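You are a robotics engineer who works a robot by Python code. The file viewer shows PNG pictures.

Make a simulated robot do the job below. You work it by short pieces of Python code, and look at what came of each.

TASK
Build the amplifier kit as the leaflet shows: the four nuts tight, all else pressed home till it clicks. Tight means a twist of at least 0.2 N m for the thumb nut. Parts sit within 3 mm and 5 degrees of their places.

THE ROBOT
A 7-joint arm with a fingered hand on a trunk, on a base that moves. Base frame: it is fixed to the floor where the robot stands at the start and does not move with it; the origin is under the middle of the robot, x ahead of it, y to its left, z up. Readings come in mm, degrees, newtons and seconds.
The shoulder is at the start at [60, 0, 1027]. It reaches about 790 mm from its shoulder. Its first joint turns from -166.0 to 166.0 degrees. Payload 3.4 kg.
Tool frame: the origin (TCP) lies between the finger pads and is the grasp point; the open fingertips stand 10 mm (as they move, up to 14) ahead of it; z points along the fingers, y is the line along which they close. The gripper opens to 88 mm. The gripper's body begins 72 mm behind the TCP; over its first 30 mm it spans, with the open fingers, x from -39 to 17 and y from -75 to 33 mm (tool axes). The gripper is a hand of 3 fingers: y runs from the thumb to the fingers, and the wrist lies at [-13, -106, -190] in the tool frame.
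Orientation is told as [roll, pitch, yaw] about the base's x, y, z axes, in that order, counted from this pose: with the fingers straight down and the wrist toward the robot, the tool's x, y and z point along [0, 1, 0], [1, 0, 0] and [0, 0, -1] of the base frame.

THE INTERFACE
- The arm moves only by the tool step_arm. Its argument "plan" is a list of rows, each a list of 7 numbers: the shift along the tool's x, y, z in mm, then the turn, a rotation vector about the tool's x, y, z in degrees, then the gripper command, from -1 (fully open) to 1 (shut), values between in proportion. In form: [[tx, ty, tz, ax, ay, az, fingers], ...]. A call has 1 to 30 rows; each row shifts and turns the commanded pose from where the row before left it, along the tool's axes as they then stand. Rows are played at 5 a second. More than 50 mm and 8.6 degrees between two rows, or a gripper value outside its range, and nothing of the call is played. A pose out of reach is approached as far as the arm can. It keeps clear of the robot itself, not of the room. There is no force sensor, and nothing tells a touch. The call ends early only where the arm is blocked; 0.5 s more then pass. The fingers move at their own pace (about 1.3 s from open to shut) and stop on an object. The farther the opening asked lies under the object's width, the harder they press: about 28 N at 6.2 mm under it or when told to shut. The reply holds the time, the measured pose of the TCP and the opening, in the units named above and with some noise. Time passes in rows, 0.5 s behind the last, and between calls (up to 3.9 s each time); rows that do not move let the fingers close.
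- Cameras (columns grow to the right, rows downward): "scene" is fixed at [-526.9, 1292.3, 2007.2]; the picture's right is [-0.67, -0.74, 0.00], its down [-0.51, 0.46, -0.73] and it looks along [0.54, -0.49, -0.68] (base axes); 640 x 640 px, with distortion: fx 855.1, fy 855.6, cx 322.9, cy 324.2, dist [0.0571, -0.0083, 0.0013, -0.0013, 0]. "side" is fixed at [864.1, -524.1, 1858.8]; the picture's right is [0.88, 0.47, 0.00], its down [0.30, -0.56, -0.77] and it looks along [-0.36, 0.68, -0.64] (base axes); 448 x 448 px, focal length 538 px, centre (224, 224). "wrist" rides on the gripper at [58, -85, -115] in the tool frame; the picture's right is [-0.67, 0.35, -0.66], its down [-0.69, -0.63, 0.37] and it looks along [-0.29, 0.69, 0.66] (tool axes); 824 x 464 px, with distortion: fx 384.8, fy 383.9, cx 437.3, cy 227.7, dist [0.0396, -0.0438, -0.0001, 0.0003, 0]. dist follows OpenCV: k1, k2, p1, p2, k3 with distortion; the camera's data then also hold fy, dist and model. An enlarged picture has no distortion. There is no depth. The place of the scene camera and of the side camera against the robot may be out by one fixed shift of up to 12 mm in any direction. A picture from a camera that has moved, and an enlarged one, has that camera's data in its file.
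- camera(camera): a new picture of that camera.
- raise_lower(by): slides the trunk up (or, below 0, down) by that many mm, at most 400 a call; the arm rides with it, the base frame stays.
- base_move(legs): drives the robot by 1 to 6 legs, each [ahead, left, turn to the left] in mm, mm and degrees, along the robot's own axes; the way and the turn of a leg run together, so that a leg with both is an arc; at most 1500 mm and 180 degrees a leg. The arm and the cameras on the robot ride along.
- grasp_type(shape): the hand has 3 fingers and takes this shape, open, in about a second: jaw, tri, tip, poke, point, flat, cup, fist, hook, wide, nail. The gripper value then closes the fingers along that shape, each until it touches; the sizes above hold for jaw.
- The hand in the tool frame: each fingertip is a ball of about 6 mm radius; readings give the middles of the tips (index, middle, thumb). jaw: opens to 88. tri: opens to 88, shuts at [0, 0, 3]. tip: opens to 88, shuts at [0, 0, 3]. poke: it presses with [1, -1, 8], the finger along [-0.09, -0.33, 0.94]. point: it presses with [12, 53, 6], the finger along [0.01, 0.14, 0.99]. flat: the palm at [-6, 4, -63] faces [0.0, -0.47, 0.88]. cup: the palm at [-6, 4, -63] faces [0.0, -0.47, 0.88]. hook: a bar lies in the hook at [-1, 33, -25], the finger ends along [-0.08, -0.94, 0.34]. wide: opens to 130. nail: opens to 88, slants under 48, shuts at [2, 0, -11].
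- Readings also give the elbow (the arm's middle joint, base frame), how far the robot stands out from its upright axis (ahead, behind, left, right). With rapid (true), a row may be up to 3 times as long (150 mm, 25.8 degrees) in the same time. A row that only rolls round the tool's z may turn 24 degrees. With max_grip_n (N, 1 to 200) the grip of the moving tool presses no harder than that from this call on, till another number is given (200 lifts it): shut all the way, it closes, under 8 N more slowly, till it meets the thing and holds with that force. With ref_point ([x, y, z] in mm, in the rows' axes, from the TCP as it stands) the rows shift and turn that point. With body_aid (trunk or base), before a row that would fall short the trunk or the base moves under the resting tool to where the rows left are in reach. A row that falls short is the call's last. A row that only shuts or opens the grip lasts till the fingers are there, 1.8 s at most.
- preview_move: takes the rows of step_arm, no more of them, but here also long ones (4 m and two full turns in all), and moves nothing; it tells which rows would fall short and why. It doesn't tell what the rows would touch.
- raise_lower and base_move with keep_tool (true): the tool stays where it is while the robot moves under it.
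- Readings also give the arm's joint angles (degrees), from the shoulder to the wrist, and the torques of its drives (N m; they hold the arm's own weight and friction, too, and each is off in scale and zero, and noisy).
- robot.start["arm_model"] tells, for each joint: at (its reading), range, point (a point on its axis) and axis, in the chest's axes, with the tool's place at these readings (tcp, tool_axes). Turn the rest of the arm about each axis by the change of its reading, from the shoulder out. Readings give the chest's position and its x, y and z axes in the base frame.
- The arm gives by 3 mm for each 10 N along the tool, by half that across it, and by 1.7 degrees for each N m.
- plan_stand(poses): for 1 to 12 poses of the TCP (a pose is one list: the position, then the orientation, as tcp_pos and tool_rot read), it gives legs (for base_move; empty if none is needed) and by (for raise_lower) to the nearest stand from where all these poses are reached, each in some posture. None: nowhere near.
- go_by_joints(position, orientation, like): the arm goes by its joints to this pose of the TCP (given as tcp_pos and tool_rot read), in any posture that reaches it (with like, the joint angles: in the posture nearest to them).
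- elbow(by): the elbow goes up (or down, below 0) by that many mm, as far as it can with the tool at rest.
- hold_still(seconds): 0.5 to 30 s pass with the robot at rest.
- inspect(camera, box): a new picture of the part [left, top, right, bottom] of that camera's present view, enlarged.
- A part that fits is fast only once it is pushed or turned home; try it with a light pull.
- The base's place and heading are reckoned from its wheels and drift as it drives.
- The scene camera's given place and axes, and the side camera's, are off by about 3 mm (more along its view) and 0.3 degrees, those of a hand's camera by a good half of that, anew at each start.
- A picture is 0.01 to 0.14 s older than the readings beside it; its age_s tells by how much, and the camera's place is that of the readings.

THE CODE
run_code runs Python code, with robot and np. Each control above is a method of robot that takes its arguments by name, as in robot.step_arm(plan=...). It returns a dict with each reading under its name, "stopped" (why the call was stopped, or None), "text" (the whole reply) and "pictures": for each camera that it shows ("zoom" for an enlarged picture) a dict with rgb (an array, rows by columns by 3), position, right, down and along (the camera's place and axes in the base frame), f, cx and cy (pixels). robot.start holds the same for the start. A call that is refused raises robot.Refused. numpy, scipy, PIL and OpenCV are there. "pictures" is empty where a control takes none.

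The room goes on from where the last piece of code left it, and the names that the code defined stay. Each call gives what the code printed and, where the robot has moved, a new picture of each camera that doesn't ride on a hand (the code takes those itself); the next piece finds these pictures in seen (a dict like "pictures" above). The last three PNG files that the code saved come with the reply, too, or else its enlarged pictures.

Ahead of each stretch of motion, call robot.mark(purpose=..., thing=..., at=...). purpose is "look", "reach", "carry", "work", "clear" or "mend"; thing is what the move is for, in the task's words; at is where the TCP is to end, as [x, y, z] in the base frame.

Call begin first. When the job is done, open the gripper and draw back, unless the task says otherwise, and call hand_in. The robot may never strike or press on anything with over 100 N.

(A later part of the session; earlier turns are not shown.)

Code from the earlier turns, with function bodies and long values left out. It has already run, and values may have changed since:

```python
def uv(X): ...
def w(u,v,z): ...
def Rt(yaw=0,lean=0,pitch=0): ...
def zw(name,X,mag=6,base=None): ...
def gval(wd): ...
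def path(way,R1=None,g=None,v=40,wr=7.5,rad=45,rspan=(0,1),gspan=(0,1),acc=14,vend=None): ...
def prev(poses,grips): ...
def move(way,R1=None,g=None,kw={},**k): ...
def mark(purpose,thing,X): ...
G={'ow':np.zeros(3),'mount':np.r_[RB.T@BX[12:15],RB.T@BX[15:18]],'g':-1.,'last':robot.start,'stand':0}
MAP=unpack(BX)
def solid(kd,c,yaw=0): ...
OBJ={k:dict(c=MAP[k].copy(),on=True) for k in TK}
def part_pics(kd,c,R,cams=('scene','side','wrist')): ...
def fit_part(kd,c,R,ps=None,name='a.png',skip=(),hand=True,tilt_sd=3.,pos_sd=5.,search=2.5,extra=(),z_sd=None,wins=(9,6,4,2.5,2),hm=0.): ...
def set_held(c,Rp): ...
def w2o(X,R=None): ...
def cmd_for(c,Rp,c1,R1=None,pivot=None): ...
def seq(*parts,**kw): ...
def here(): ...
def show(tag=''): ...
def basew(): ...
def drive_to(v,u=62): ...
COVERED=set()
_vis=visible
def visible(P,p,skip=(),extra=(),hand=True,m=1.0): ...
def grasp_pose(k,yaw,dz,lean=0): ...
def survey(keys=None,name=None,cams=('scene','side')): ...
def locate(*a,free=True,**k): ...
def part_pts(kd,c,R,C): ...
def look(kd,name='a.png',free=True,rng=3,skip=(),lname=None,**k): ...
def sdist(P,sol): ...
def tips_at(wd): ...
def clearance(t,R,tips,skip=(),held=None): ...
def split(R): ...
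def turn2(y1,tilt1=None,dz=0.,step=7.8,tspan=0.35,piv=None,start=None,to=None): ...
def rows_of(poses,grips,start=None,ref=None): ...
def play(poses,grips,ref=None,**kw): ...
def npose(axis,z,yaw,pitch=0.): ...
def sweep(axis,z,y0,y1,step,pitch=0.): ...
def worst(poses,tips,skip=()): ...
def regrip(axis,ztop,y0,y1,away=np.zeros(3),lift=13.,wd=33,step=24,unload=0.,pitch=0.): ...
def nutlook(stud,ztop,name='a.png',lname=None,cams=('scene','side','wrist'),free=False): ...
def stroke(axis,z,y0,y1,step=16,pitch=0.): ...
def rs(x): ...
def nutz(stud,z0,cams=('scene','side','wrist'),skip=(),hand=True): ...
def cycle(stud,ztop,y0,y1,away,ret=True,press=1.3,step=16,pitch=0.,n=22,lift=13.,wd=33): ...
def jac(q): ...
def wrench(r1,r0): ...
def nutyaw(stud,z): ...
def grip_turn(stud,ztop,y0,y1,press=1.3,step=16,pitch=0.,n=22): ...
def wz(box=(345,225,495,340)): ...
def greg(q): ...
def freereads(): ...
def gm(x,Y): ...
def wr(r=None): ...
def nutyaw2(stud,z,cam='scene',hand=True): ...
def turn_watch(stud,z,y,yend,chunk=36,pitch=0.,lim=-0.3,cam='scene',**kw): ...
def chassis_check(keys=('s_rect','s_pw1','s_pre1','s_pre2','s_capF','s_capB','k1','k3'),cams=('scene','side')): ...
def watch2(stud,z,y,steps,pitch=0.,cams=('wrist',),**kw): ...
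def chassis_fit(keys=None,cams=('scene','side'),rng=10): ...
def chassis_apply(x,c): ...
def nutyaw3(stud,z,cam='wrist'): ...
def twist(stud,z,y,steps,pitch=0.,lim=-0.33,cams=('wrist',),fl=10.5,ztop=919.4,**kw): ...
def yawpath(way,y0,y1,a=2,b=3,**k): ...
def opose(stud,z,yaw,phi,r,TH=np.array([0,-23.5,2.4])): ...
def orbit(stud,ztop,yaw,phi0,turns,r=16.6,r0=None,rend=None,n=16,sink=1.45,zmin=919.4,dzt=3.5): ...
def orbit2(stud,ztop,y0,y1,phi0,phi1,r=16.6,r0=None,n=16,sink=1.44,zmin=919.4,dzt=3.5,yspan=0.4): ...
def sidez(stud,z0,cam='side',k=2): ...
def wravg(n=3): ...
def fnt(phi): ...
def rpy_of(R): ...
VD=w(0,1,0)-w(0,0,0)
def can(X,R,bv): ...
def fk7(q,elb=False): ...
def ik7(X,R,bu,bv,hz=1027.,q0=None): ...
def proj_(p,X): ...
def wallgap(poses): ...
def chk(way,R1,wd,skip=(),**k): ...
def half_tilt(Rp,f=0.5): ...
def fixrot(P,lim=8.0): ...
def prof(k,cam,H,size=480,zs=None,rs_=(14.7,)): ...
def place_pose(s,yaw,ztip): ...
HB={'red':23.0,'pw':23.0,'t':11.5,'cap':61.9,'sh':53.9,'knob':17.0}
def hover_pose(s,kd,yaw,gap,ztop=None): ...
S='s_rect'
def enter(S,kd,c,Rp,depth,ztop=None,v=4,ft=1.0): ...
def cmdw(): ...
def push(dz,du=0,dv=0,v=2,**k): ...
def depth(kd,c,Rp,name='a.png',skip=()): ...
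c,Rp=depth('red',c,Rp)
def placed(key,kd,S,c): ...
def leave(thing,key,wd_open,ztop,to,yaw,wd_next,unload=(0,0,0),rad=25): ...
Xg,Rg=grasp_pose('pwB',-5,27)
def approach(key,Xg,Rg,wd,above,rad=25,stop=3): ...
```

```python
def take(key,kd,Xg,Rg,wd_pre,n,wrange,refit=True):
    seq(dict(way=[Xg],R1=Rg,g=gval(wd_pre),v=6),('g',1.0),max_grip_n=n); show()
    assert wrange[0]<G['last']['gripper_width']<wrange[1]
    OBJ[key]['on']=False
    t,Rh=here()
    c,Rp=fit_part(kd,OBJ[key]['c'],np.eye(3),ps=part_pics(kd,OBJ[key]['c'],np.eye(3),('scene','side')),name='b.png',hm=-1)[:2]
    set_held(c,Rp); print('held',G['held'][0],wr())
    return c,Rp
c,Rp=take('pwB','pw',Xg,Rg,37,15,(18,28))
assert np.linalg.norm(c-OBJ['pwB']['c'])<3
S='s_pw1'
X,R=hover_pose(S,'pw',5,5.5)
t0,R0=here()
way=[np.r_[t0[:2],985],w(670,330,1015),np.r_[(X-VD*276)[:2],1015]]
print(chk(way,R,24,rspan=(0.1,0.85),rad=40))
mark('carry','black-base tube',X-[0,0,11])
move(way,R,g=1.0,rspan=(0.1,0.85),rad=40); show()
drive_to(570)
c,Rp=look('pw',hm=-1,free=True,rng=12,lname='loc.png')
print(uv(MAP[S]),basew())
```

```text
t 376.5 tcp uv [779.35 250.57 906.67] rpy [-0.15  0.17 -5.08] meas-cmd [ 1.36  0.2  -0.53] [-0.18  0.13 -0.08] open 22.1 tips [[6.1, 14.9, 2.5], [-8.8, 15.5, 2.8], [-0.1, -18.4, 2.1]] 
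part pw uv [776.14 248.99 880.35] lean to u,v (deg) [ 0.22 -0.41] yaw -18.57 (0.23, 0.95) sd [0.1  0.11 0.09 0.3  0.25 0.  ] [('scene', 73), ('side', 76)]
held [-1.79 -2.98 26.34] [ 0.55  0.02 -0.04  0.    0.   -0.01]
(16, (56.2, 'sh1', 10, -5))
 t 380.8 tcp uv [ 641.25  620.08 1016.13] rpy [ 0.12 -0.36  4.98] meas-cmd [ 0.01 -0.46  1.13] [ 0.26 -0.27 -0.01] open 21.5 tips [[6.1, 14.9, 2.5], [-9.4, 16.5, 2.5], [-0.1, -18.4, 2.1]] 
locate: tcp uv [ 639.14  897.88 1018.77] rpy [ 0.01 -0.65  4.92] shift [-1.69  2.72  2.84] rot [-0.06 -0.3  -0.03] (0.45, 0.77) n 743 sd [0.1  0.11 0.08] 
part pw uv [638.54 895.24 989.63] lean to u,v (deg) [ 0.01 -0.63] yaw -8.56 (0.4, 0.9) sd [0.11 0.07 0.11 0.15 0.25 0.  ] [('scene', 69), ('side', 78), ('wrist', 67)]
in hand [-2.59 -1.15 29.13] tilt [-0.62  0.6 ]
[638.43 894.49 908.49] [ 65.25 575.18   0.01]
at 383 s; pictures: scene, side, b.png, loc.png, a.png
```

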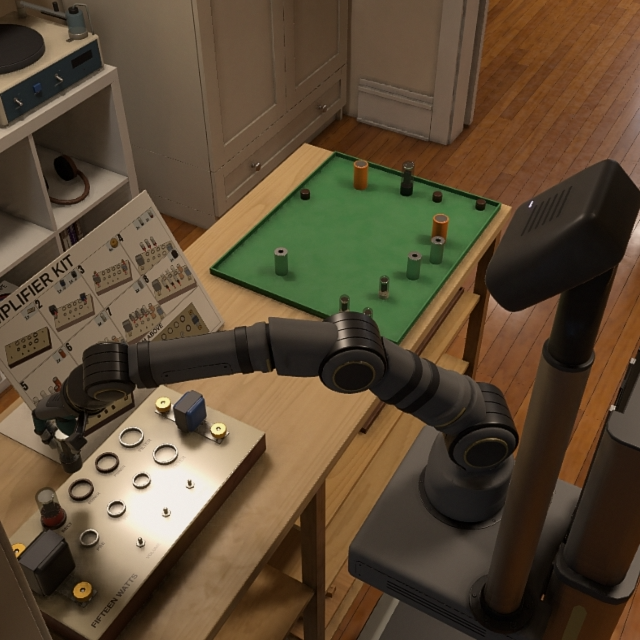

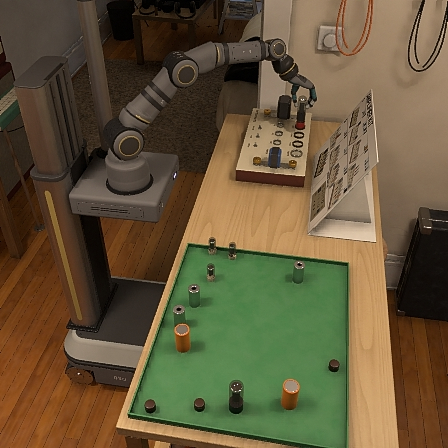

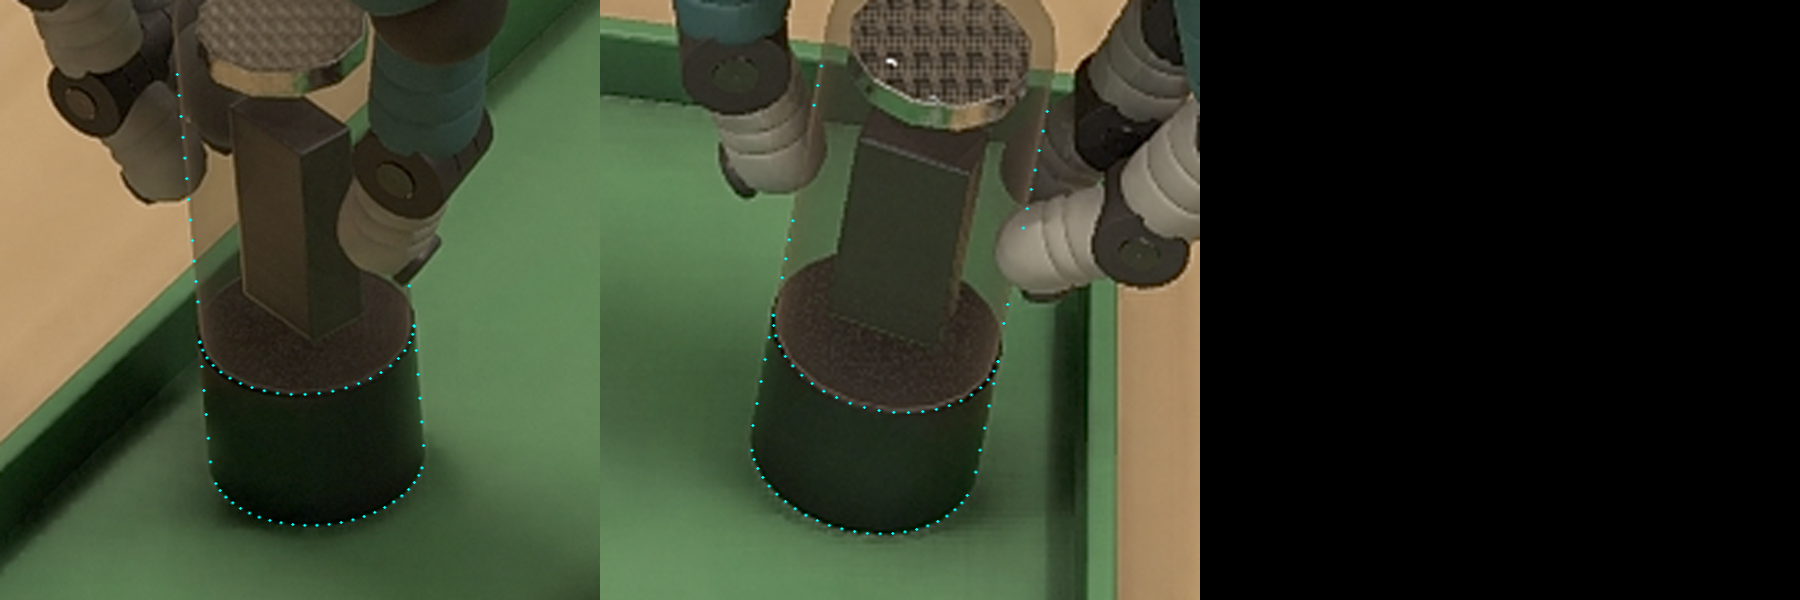

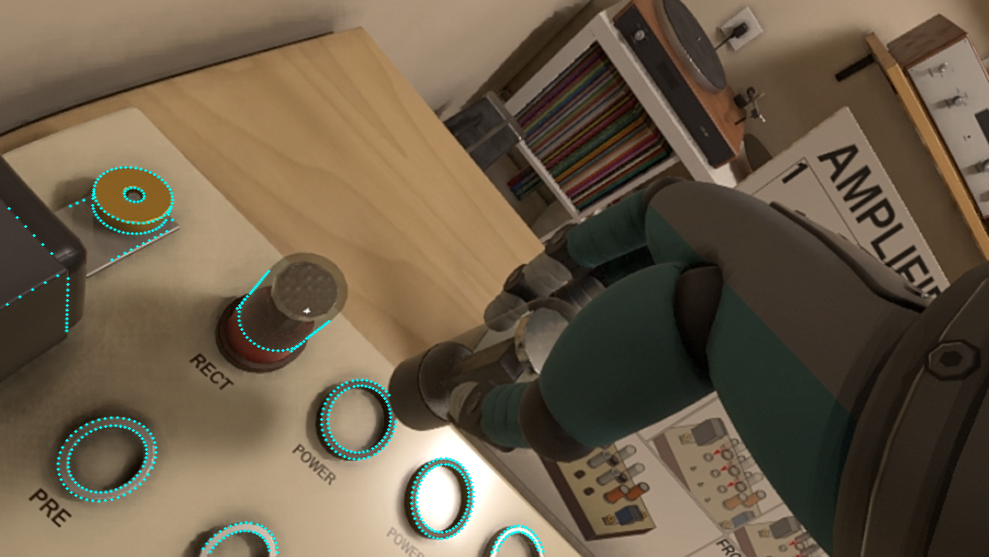

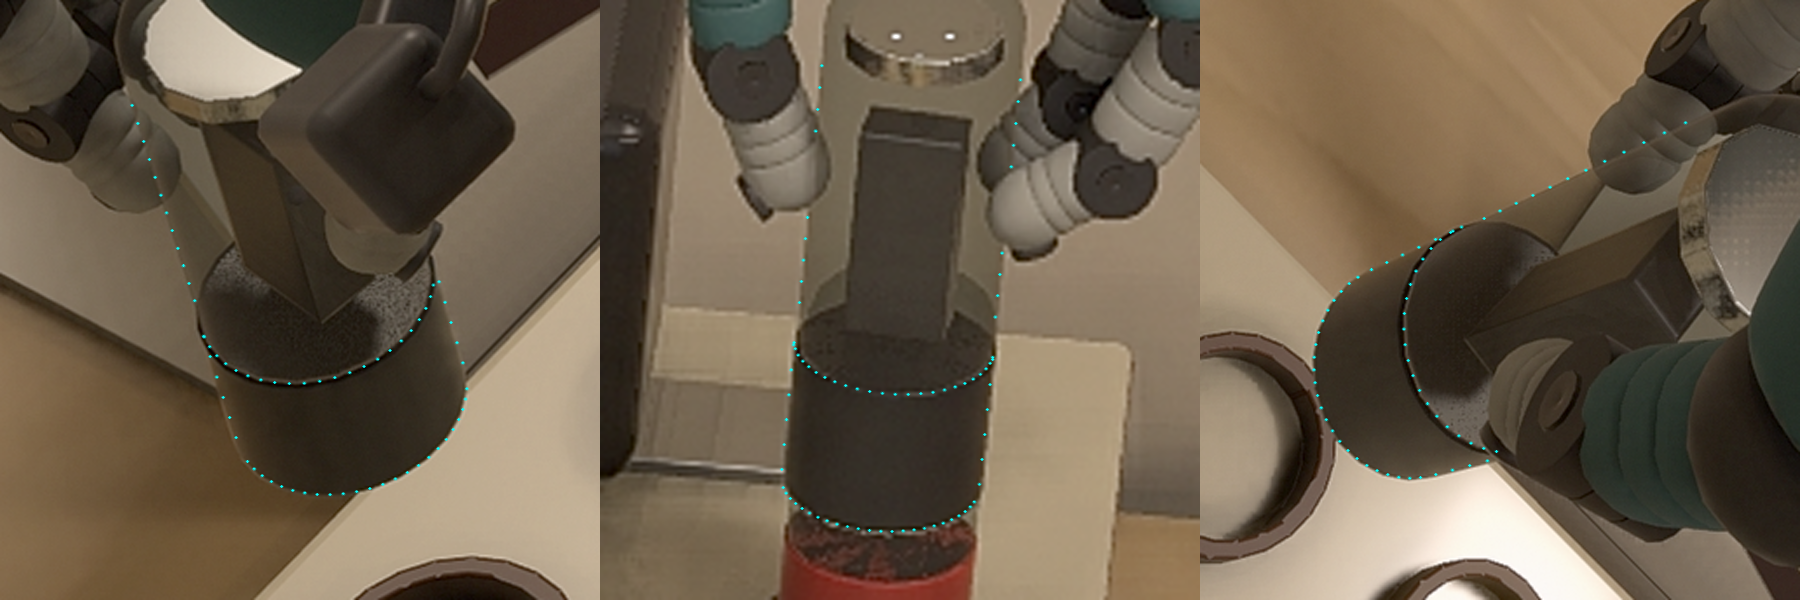

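```python
def hover(S,kd,c,Rp,gap=4.0,ztop=None,ft=1.0,mid=30,lname=None):
    zt=MAP[S][2] if ztop is None else ztop
    X,R=cmd_for(c,half_tilt(Rp,ft) if ft<1 else Rp,np.r_[MAP[S][:2],zt+gap+HB[kd]])
    way=[X+[0,0,mid],X] if here()[0][2]-X[2]>mid+8 else [X]
    print('way',chk(way,R,G['last']['gripper_width']+3,rad=15))
    move(way,R,rad=15)
    c,Rp=look(kd,hm=-1,free=True,rng=4,lname=lname)
    print('bottom',np.round(uv(c-Rp[:,2]*HB[kd])-uv(np.r_[MAP[S][:2],zt]),2))
    return c,Rp
c,Rp=hover(S,'pw',c,Rp,ft=0.7)
```

```text
way (3, (32.3, 'red', 3, 5))
locate: tcp uv [639.57 897.76 963.07] rpy [-0.39 -0.58  5.14] shift [ 0.39 -2.5   0.65] rot [ 0.05 -0.06  0.13] (0.56, 0.7) n 583 sd [0.05 0.05 0.06] 
part pw uv [638.87 894.84 933.9 ] lean to u,v (deg) [-0.04 -0.16] yaw -8.35 (0.39, 0.85) sd [0.11 0.05 0.14 0.13 0.22 0.  ] [('scene', 61), ('side', 78), ('wrist', 67)]
in hand [-2.65 -1.26 29.17] tilt [-0.54  0.53]
bottom [0.45 0.41 2.41]
at 384 s; pictures: scene, side, a.png
```

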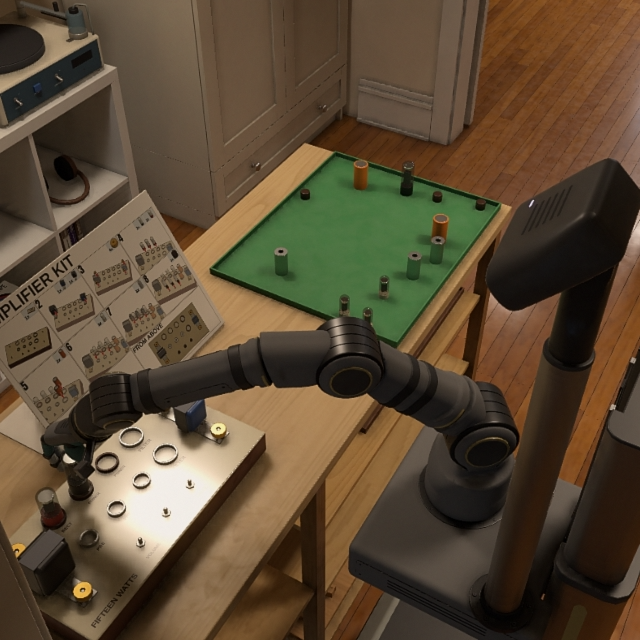

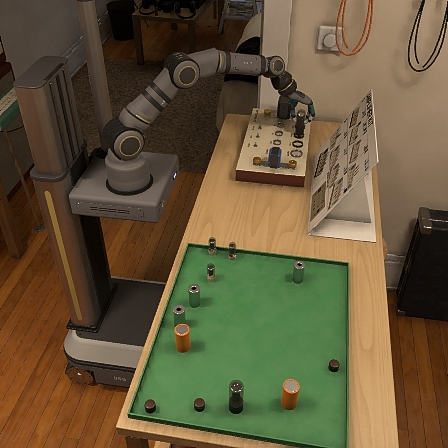

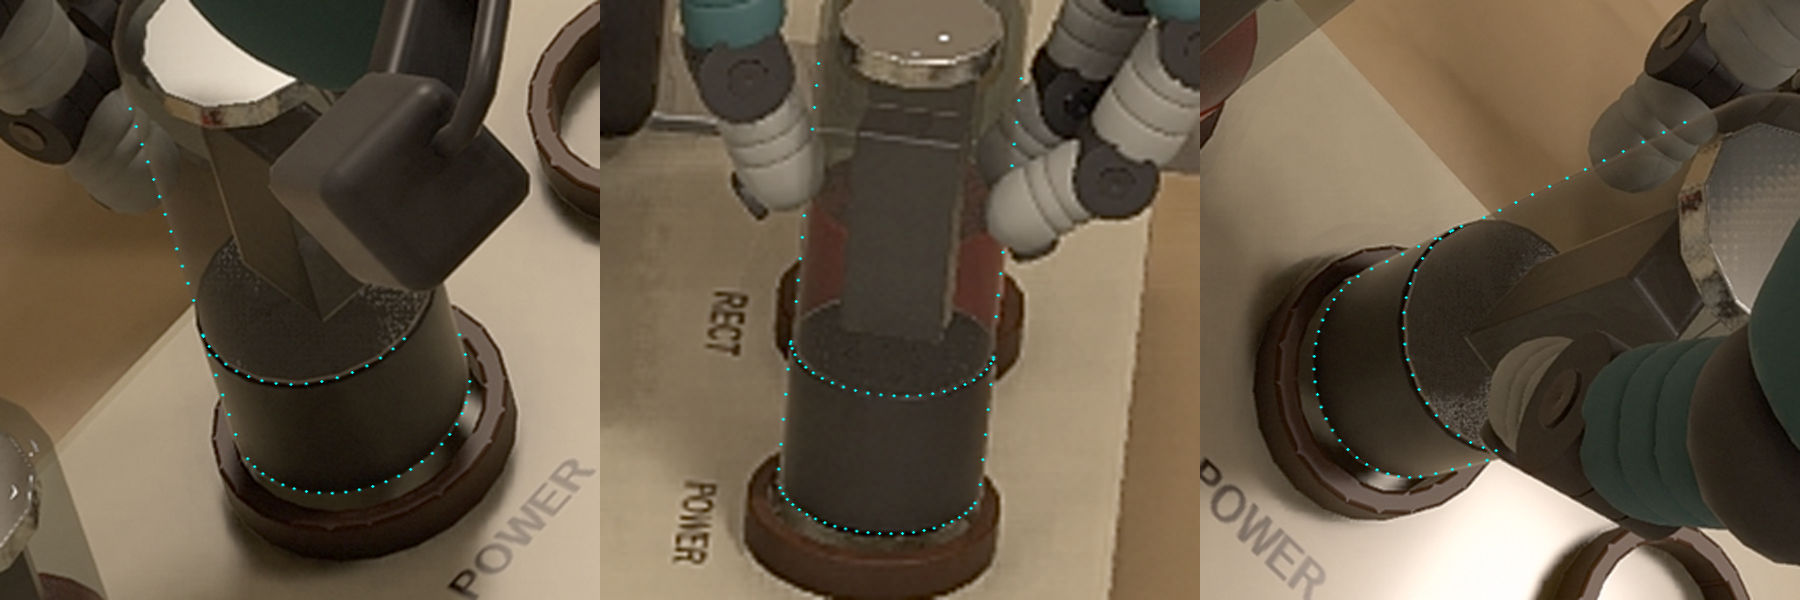

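```python
W0=wr()*np.array([1,1,1,0,0,0])
enter(S,'pw',c,Rp,5.5,ft=0.5)
c,Rp=depth('pw',np.r_[MAP[S][:2],904+23],Rp)
assert c[2]-23<906
mark('work','black-base tube',here()[0]-[0,0,3])
push(-13,du=-2.0,v=3); c,Rp=depth('pw',np.r_[MAP[S][:2],903+23],Rp)
```

```text
bottom 904.74 uv [637.8 894.2] lean [-0.9 -0.1] in hand [-2.5 -1.3 28.9] cmd-true [ 0.5  0.5 -1.5] F [-0.1 -0.3  0. ] open 21.5
bottom 900.04 uv [640.5 893.7] lean [-3.4  1.4] in hand [-4.1  0.7 30.3] cmd-true [ -1.7  -0.3 -11.1] F [ -5.   -3.4 -12.9] open 21.1
at 386 s; pictures: scene, side, a.png
```

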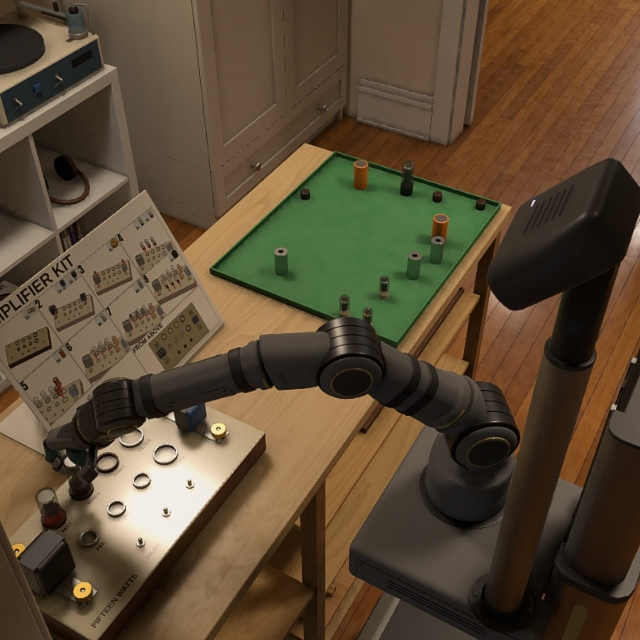

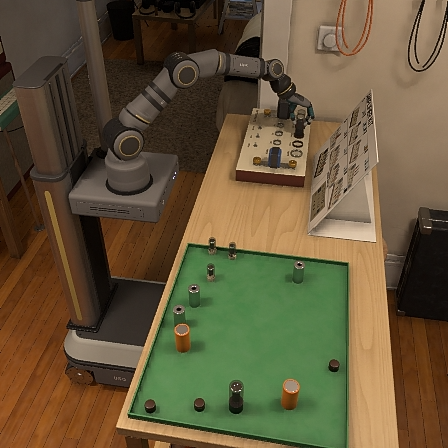

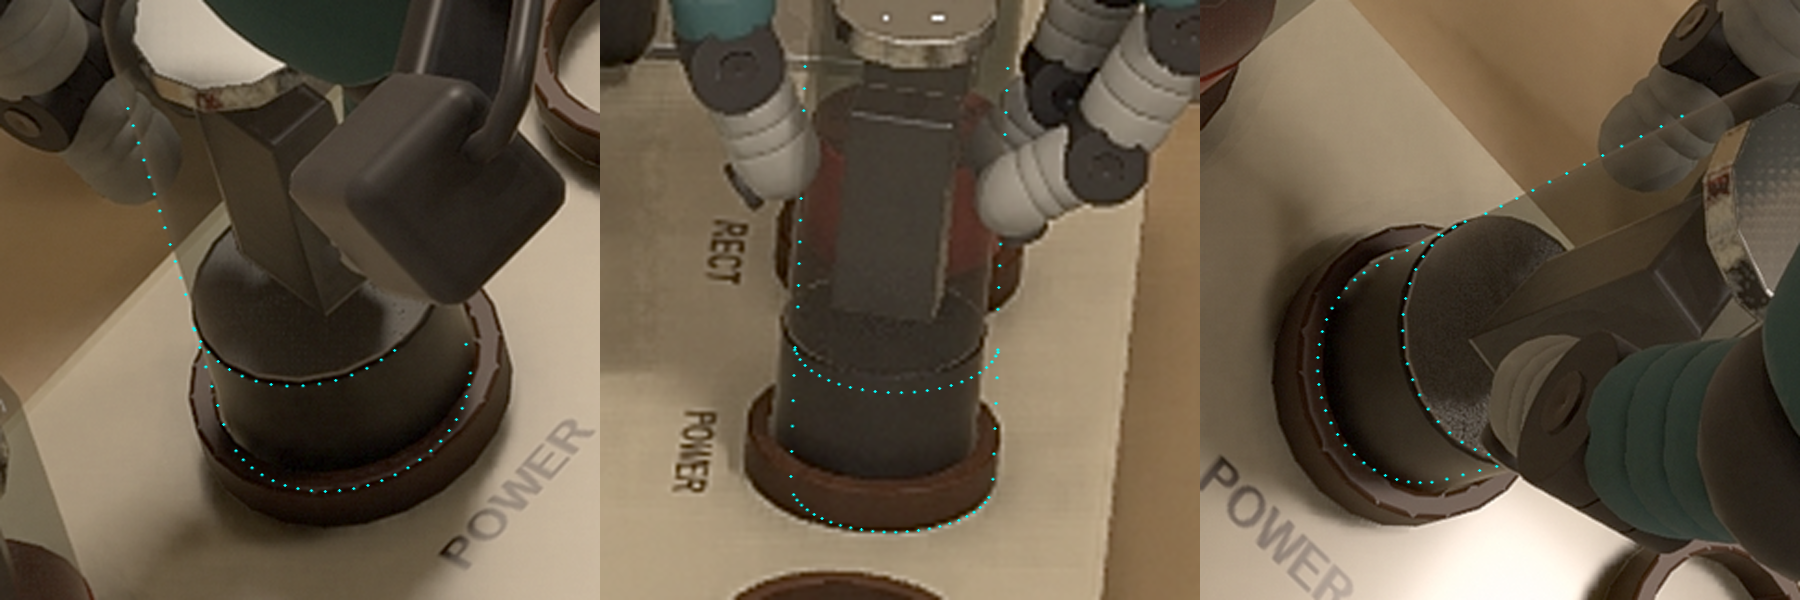

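```python
if '_part_pts0' not in globals(): _part_pts0=part_pts
G['zmin']=None
def part_pts(kd,c,R,C):
    return _part_pts0(kd,c,R,C)
print(solid('pw',c)); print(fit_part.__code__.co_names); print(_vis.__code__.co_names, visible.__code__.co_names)
if '_visible0' not in globals(): _visible0=visible
def visible(P,p,*a,**k):
    m=_visible0(P,p,*a,**k)
    return m
P_=part_pts('pw',c,np.eye(3),np.array([0,0,2000.])); p=zw('side',c); m=visible(P_,p); print(P_.shape,type(m),getattr(m,'shape',None),getattr(m,'dtype',None))
```

```text
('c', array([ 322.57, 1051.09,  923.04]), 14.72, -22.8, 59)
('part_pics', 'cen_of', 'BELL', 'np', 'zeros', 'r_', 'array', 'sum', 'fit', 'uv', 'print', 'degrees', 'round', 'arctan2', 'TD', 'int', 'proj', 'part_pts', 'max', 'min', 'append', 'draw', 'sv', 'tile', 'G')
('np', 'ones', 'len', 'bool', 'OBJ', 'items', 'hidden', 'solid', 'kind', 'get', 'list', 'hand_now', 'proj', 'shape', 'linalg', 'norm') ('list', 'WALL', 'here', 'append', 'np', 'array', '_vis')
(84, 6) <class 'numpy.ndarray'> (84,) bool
at 386 s; pictures: 4451_zoom.png
```

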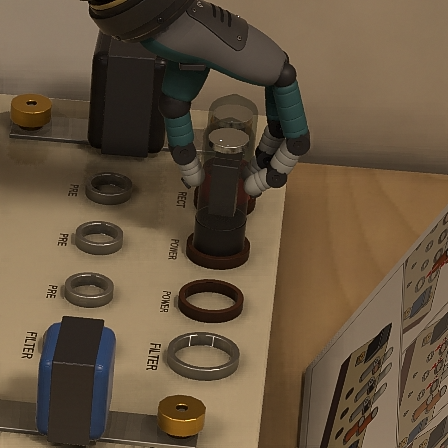

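```python
G['ringmask']=None
def visible(P,p,*a,**k):
    m=_visible0(P,p,*a,**k)
    rm=G.get('ringmask')
    if rm is not None and len(P):
        m=m&~((np.linalg.norm(P[:,:2]-rm[:2],axis=1)<24)&(P[:,2]<rm[2]+1.5))
    return m
def depth(kd,c,Rp,name='a.png',S_=None,search=2.0):
    import io,contextlib
    with contextlib.redirect_stdout(io.StringIO()):
        locate(2,extra=[solid(kd,c)],free=False,name=None)
        G['ringmask']=MAP[S_ or S] if kd not in('knob','sh') else None
        try: c,Rp=fit_part(kd,c,np.eye(3),name=name,hm=-1,search=search)[:2]
        finally: G['ringmask']=None
    t,Rh=G['true'][1:]
    zl=uv(Rp[:,2]+w(0,0,0))
    print('bottom %.2f'%(c[2]-HB[kd]),'off',np.round((uv(c)-uv(MAP[S_ or S]))[:2],1),'lean',np.round(np.degrees(zl[:2]),1),'in hand',np.round(Rh.T@(c-t),1),'cmd-true',np.round(uv(cmdw()[0])-uv(t),1),'F',np.round((wr()-W0)[:3],1),'open',G['last']['gripper_width'],G['fitst'])
    return c,Rp
c,Rp=depth('pw',np.r_[MAP[S][:2],903+23],Rp)
```

```text
bottom 902.84 off [-0.1  0. ] lean [-0.2  0.2] in hand [-3.1 -1.2 27.5] cmd-true [ -1.7  -0.3 -11.2] F [ -5.   -3.4 -12.9] open 21.1 (0.27, 0.92)
at 386 s; pictures: a.png
```

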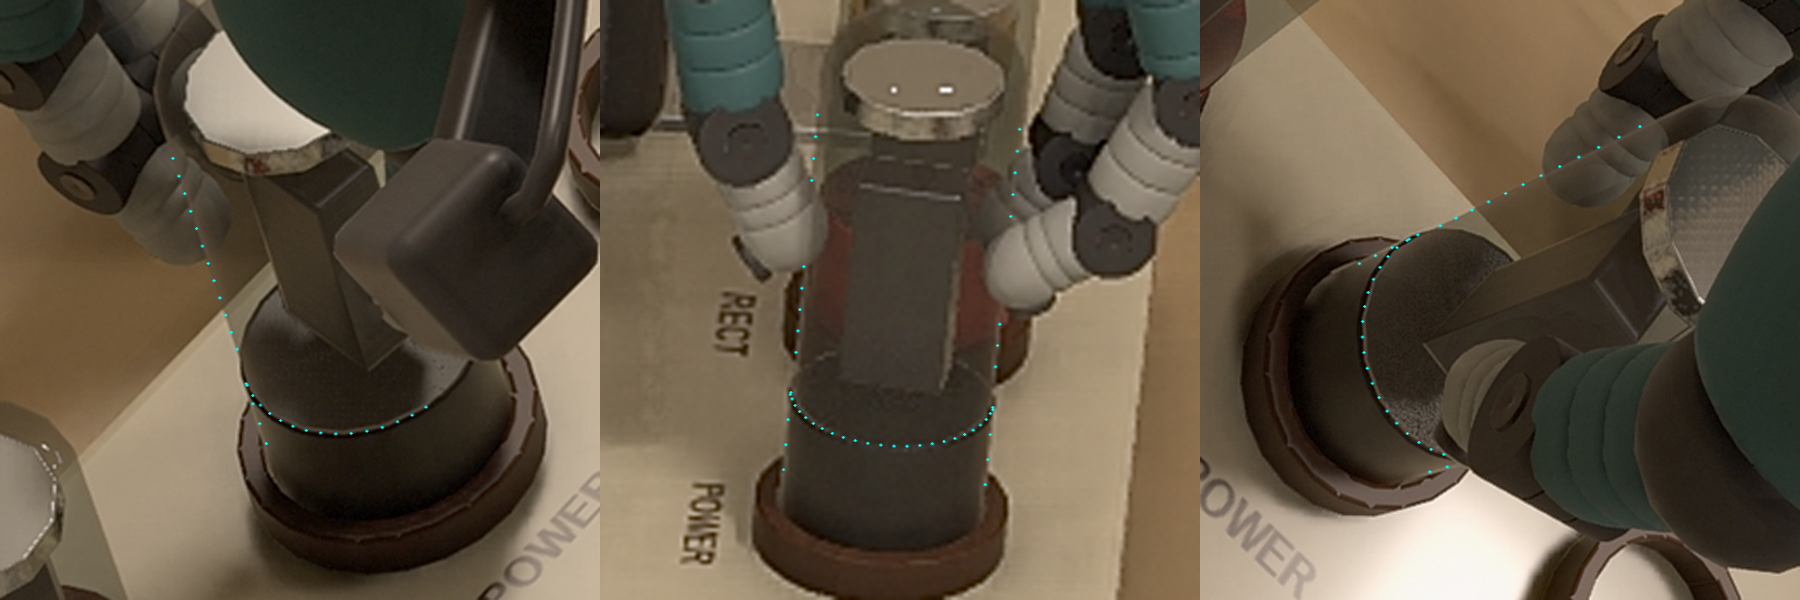

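```python
push(16.5,du=1.2,dv=0.5,v=5); c,Rp=depth('pw',c,Rp)
for bv in (280,310,340):
    print(bv,[(y,ik7(*grasp_pose('pwA',y,27),62,bv)[0][3],ik7(*grasp_pose('pwA',y,130),62,bv)[0][3]) for y in (-45,-30)])
print([clearance(*grasp_pose('pwA',y,27),tips_at(50),skip=('pwA',)) for y in (-45,-30)])
```

```text
bottom 902.83 off [-0.1 -0. ] lean [-0.2  0.3] in hand [-3.1 -0.7 29.5] cmd-true [-0.2  0.1  3.3] F [-0.2 -0.8  6.7] open 19.5 (0.3, 0.88)
280 [(-45, np.float64(63.0), np.float64(50.0)), (-30, np.float64(59.0), np.float64(45.0))]
310 [(-45, np.float64(51.0), np.float64(33.0)), (-30, np.float64(46.0), np.float64(17.0))]
340 [(-45, np.float64(33.0), np.float64(14.0)), (-30, np.float64(14.0), np.float64(14.0))]
[(52.4, 'knob2', 9), (45.8, 'knob2', 9)]
at 387 s; pictures: scene, side, a.png
```

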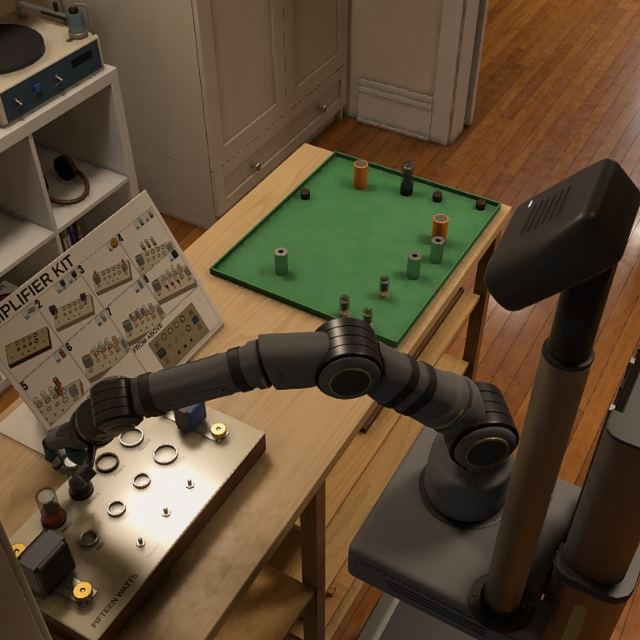

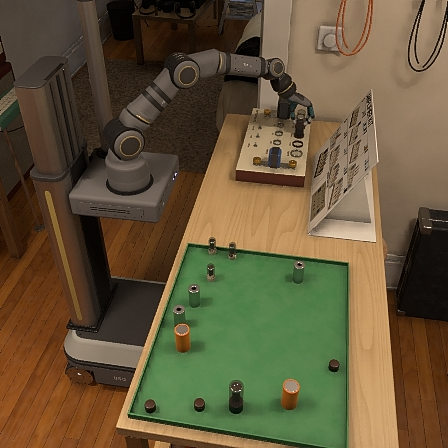

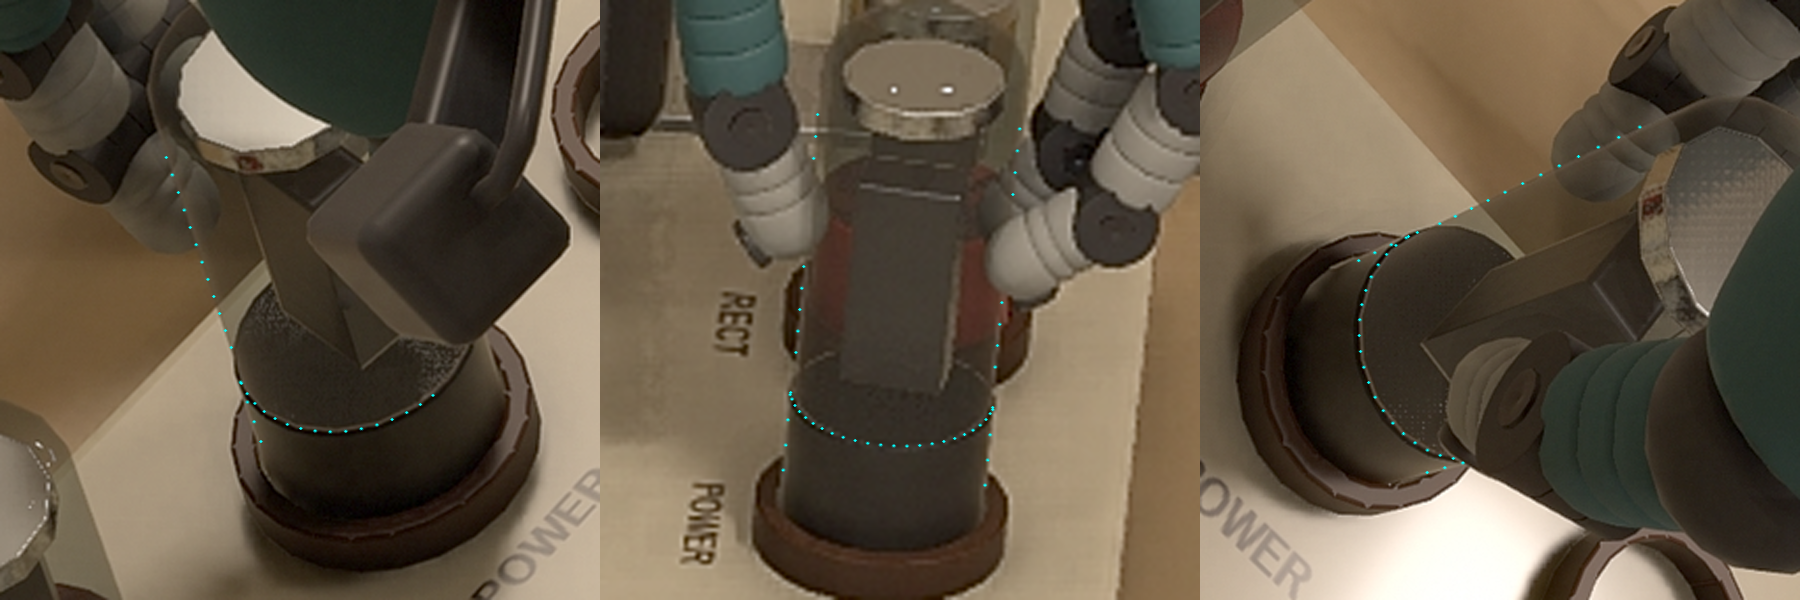

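```python
placed('pwB','pw',S,c)
leave('black-base tube','pwB',42,989,w(575,151,1005),-42,50); show()
Xg,Rg=grasp_pose('pwA',-42,28)
mark('reach','black-base tube',Xg)
drive_to(277)
locate(14,name='loc.png')
print(basew())
survey(['pwA','capA','knob2','pwB'],name='a.png')
```

```text
way (24, (34.2, 'red', 3, 5))
every row is in reach
fingertips at the last pose, as now bent (base frame): [[521.0, 327.0, 1000.0], [517.0, 314.0, 1001.0], [489.0, 336.0, 1002.0]]
 t 394.1 tcp uv [ 574.42  149.03 1005.11] rpy [  0.21   0.14 -41.91] meas-cmd [-0.58 -1.97  0.11] [0.25 0.05 0.09] open 48.9 tips [[4.8, 31.3, 3.8], [-9.0, 31.7, 2.9], [-0.7, -30.9, 3.1]] 
locate: tcp uv [ 575.33 -139.98 1005.87] rpy [  0.21   0.3  -41.84] shift [-2.98  3.12 -0.53] rot [ 0.15  0.22 -0.08] (0.33, 0.92) n 363 sd [0.27 0.28 0.13] 
[ 64.08 280.69   0.19]
[('capA', [0.98, 0.99]), ('knob2', [0.95, 1.0]), ('pwA', [0.98, 0.98]), ('pwB', [0.79, 0.55])]
at 396 s; pictures: scene, side, loc.png, a.png
```

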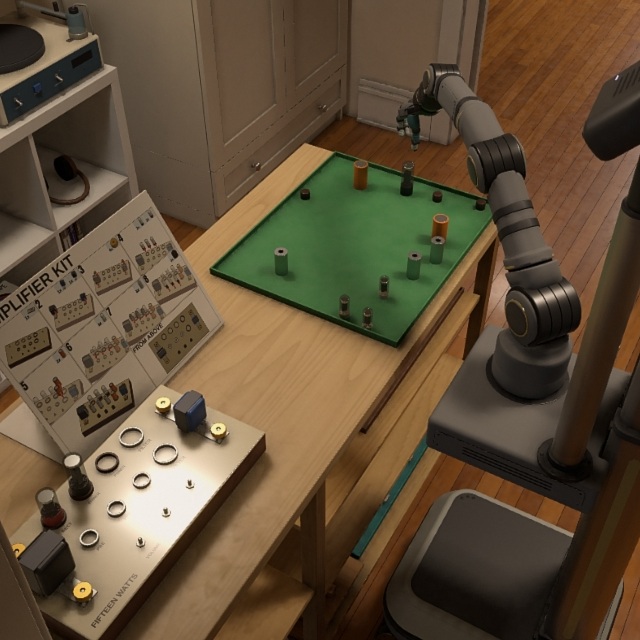

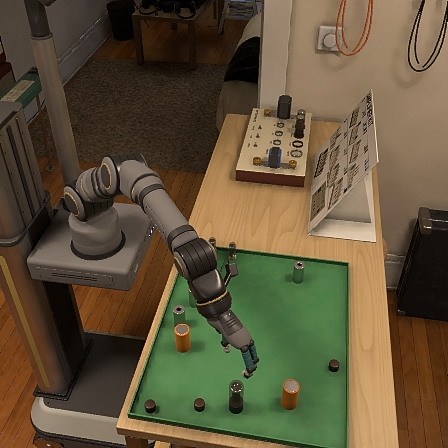

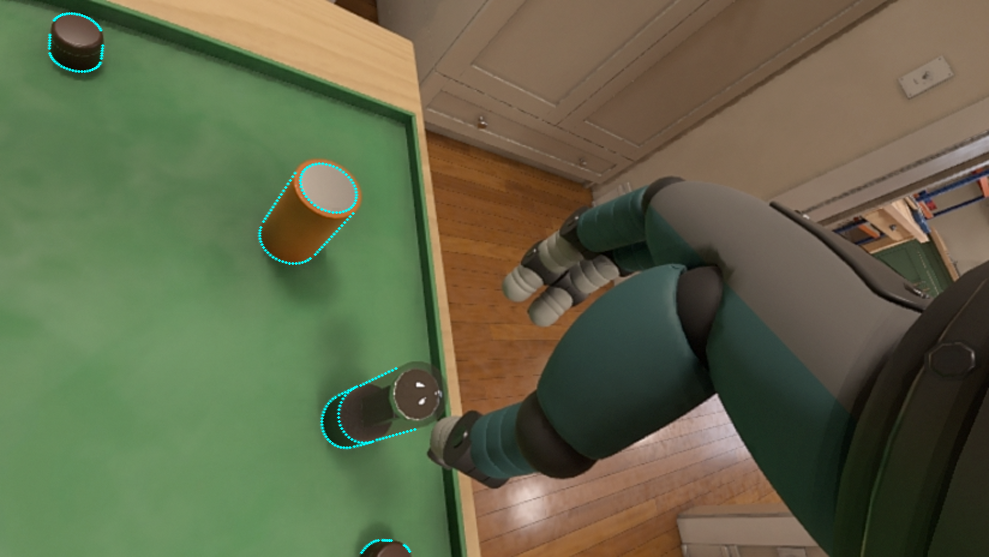

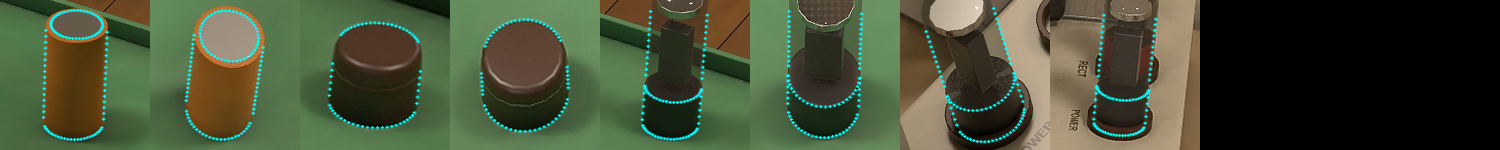

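```python
approach('pwA',Xg,Rg,50,62,rad=15)
for bv in (480,510,540): print(bv,[(y,ik7(*place_pose('s_pw2',y,950),62,bv)[0][3],ik7(*place_pose('s_pw2',y,1020),62,bv)[0][3],clearance(*place_pose('s_pw2',y,950),tips_at(40))) for y in (0,12)])
```

```text
way (4, (9.0, 'pwA', 9, -42))
locate: tcp uv [ 575.18 -148.02  910.87] rpy [  0.15   0.12 -41.91] shift [-0.7  -0.2   0.08] rot [-0.02  0.06 -0.1 ] (0.39, 0.79) n 317 sd [0.07 0.08 0.1 ] 
in hand [-2.15  1.61 30.66]
480 [(0, np.float64(50.0), np.float64(34.0), (36.2, 'pwB', 11)), (12, np.float64(55.0), np.float64(43.0), (32.3, 'pwB', 3))]
510 [(0, np.float64(60.0), np.float64(49.0), (36.2, 'pwB', 11)), (12, np.float64(64.0), np.float64(54.0), (32.3, 'pwB', 3))]
540 [(0, np.float64(68.0), np.float64(59.0), (36.2, 'pwB', 11)), (12, np.float64(72.0), np.float64(62.0), (32.3, 'pwB', 3))]
at 398 s; pictures: scene, side, loc.png
```

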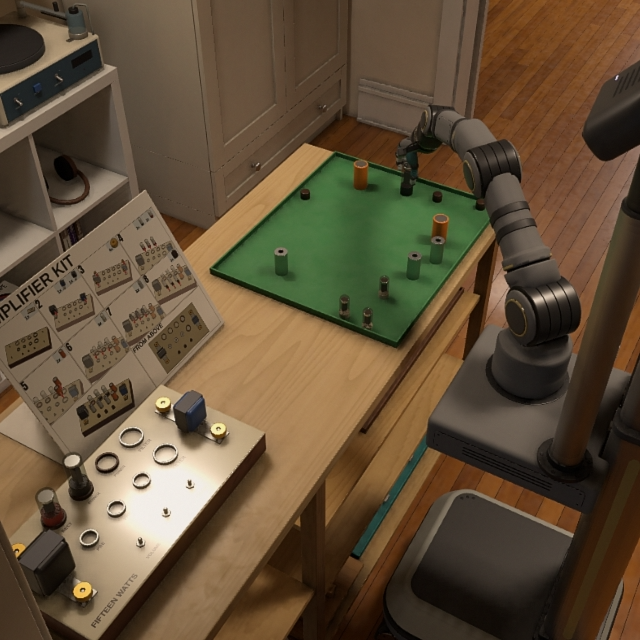

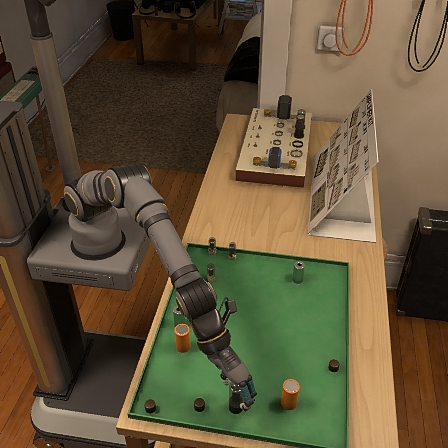

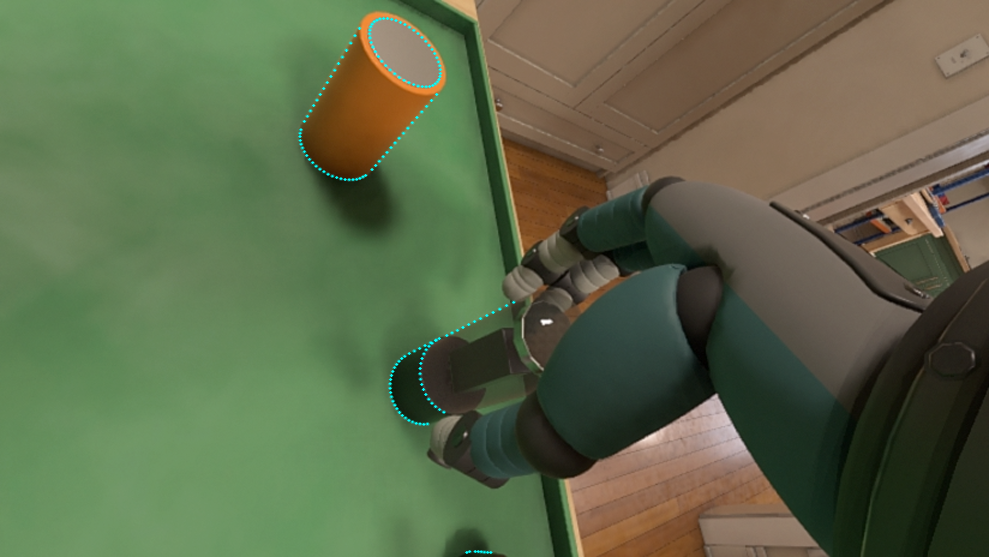

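```python
c,Rp=take('pwA','pw',Xg,Rg,37,15,(18,28))
assert np.linalg.norm(c-OBJ['pwA']['c'])<3
S='s_pw2'
X,R=hover_pose(S,'pw',5,5.5)
t0,R0=here()
way=[np.r_[t0[:2],1000],np.r_[(X-VD*232)[:2],1015]]
print(chk(way,R,24,rspan=(0.1,0.9),rad=45))
mark('carry','black-base tube',X-[0,0,11])
move(way,R,g=1.0,rspan=(0.1,0.9),rad=45); show()
drive_to(510)
c,Rp=look('pw',hm=-1,free=True,rng=12,lname='loc.png')
print(uv(MAP[S]),basew())
assert np.linalg.norm((c-MAP[S])[:2])<15
c,Rp=hover(S,'pw',c,Rp,gap=4.5,ft=0.7)
```

```text
t 399.8 tcp uv [ 575.88 -148.93  907.95] rpy [  0.21   0.07 -41.9 ] meas-cmd [-0.82  1.21 -0.26] [ 0.22 -0.01  0.1 ] open 23.5 tips [[5.5, 17.8, 3.3], [-9.1, 18.0, 2.5], [-0.3, -18.5, 2.0]] 
part pw uv [ 574.79 -150.53  880.49] lean to u,v (deg) [ 0.16 -0.44] yaw -18.57 (0.2, 0.97) sd [0.09 0.12 0.1  0.31 0.24 0.  ] [('scene', 76), ('side', 60)]
held [-2.01  0.29 27.45] [ 0.53 -1.11 -0.83  0.02 -0.01  0.05]
(24, (59.3, 'knob2', 9, -42))
 t 405.8 tcp uv [ 639.13  605.09 1016.25] rpy [0.02 0.03 5.12] meas-cmd [1.73 0.63 1.25] [0.   0.04 0.12] open 21.4 tips [[5.0, 15.7, 2.9], [-8.7, 16.7, 3.1], [-0.6, -17.2, 2.2]] 
locate: tcp uv [ 637.01  833.21 1015.87] rpy [ 0.18 -0.5   5.38] shift [ 0.3  -3.42  0.22] rot [ 0.39 -0.43  0.05] (0.47, 0.78) n 780 sd [0.19 0.13 0.07] 
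part pw uv [638.   830.42 988.5 ] lean to u,v (deg) [ 0.27 -1.18] yaw 28.71 (0.53, 0.69) sd [0.14 0.08 0.15 0.18 0.31 0.  ] [('scene', 71), ('side', 77), ('wrist', 68)]
in hand [-2.96  0.48 27.36] tilt [-1.02  0.66]
[637.85 834.49 908.49] [ 64.25 508.36   0.37]
way (3, (31.1, 'pwB', 3, 5))
locate: tcp uv [636.62 838.35 964.29] rpy [-0.5  -0.57  5.44] shift [ 1.06  1.59 -0.58] rot [ 0.34 -0.45  0.12] (0.62, 0.68) n 611 sd [0.09 0.08 0.06] 
part pw uv [637.42 834.87 936.82] lean to u,v (deg) [0.75 0.83] yaw 28.75 (0.37, 0.82) sd [0.11 0.07 0.13 0.18 0.23 0.  ] [('scene', 65), ('side', 77), ('wrist', 68)]
in hand [-3.3   0.19 27.51] tilt [0.26 1.39]
bottom [-0.73  0.04  5.33]
at 409 s; pictures: scene, side, b.png, loc.png, a.png
```

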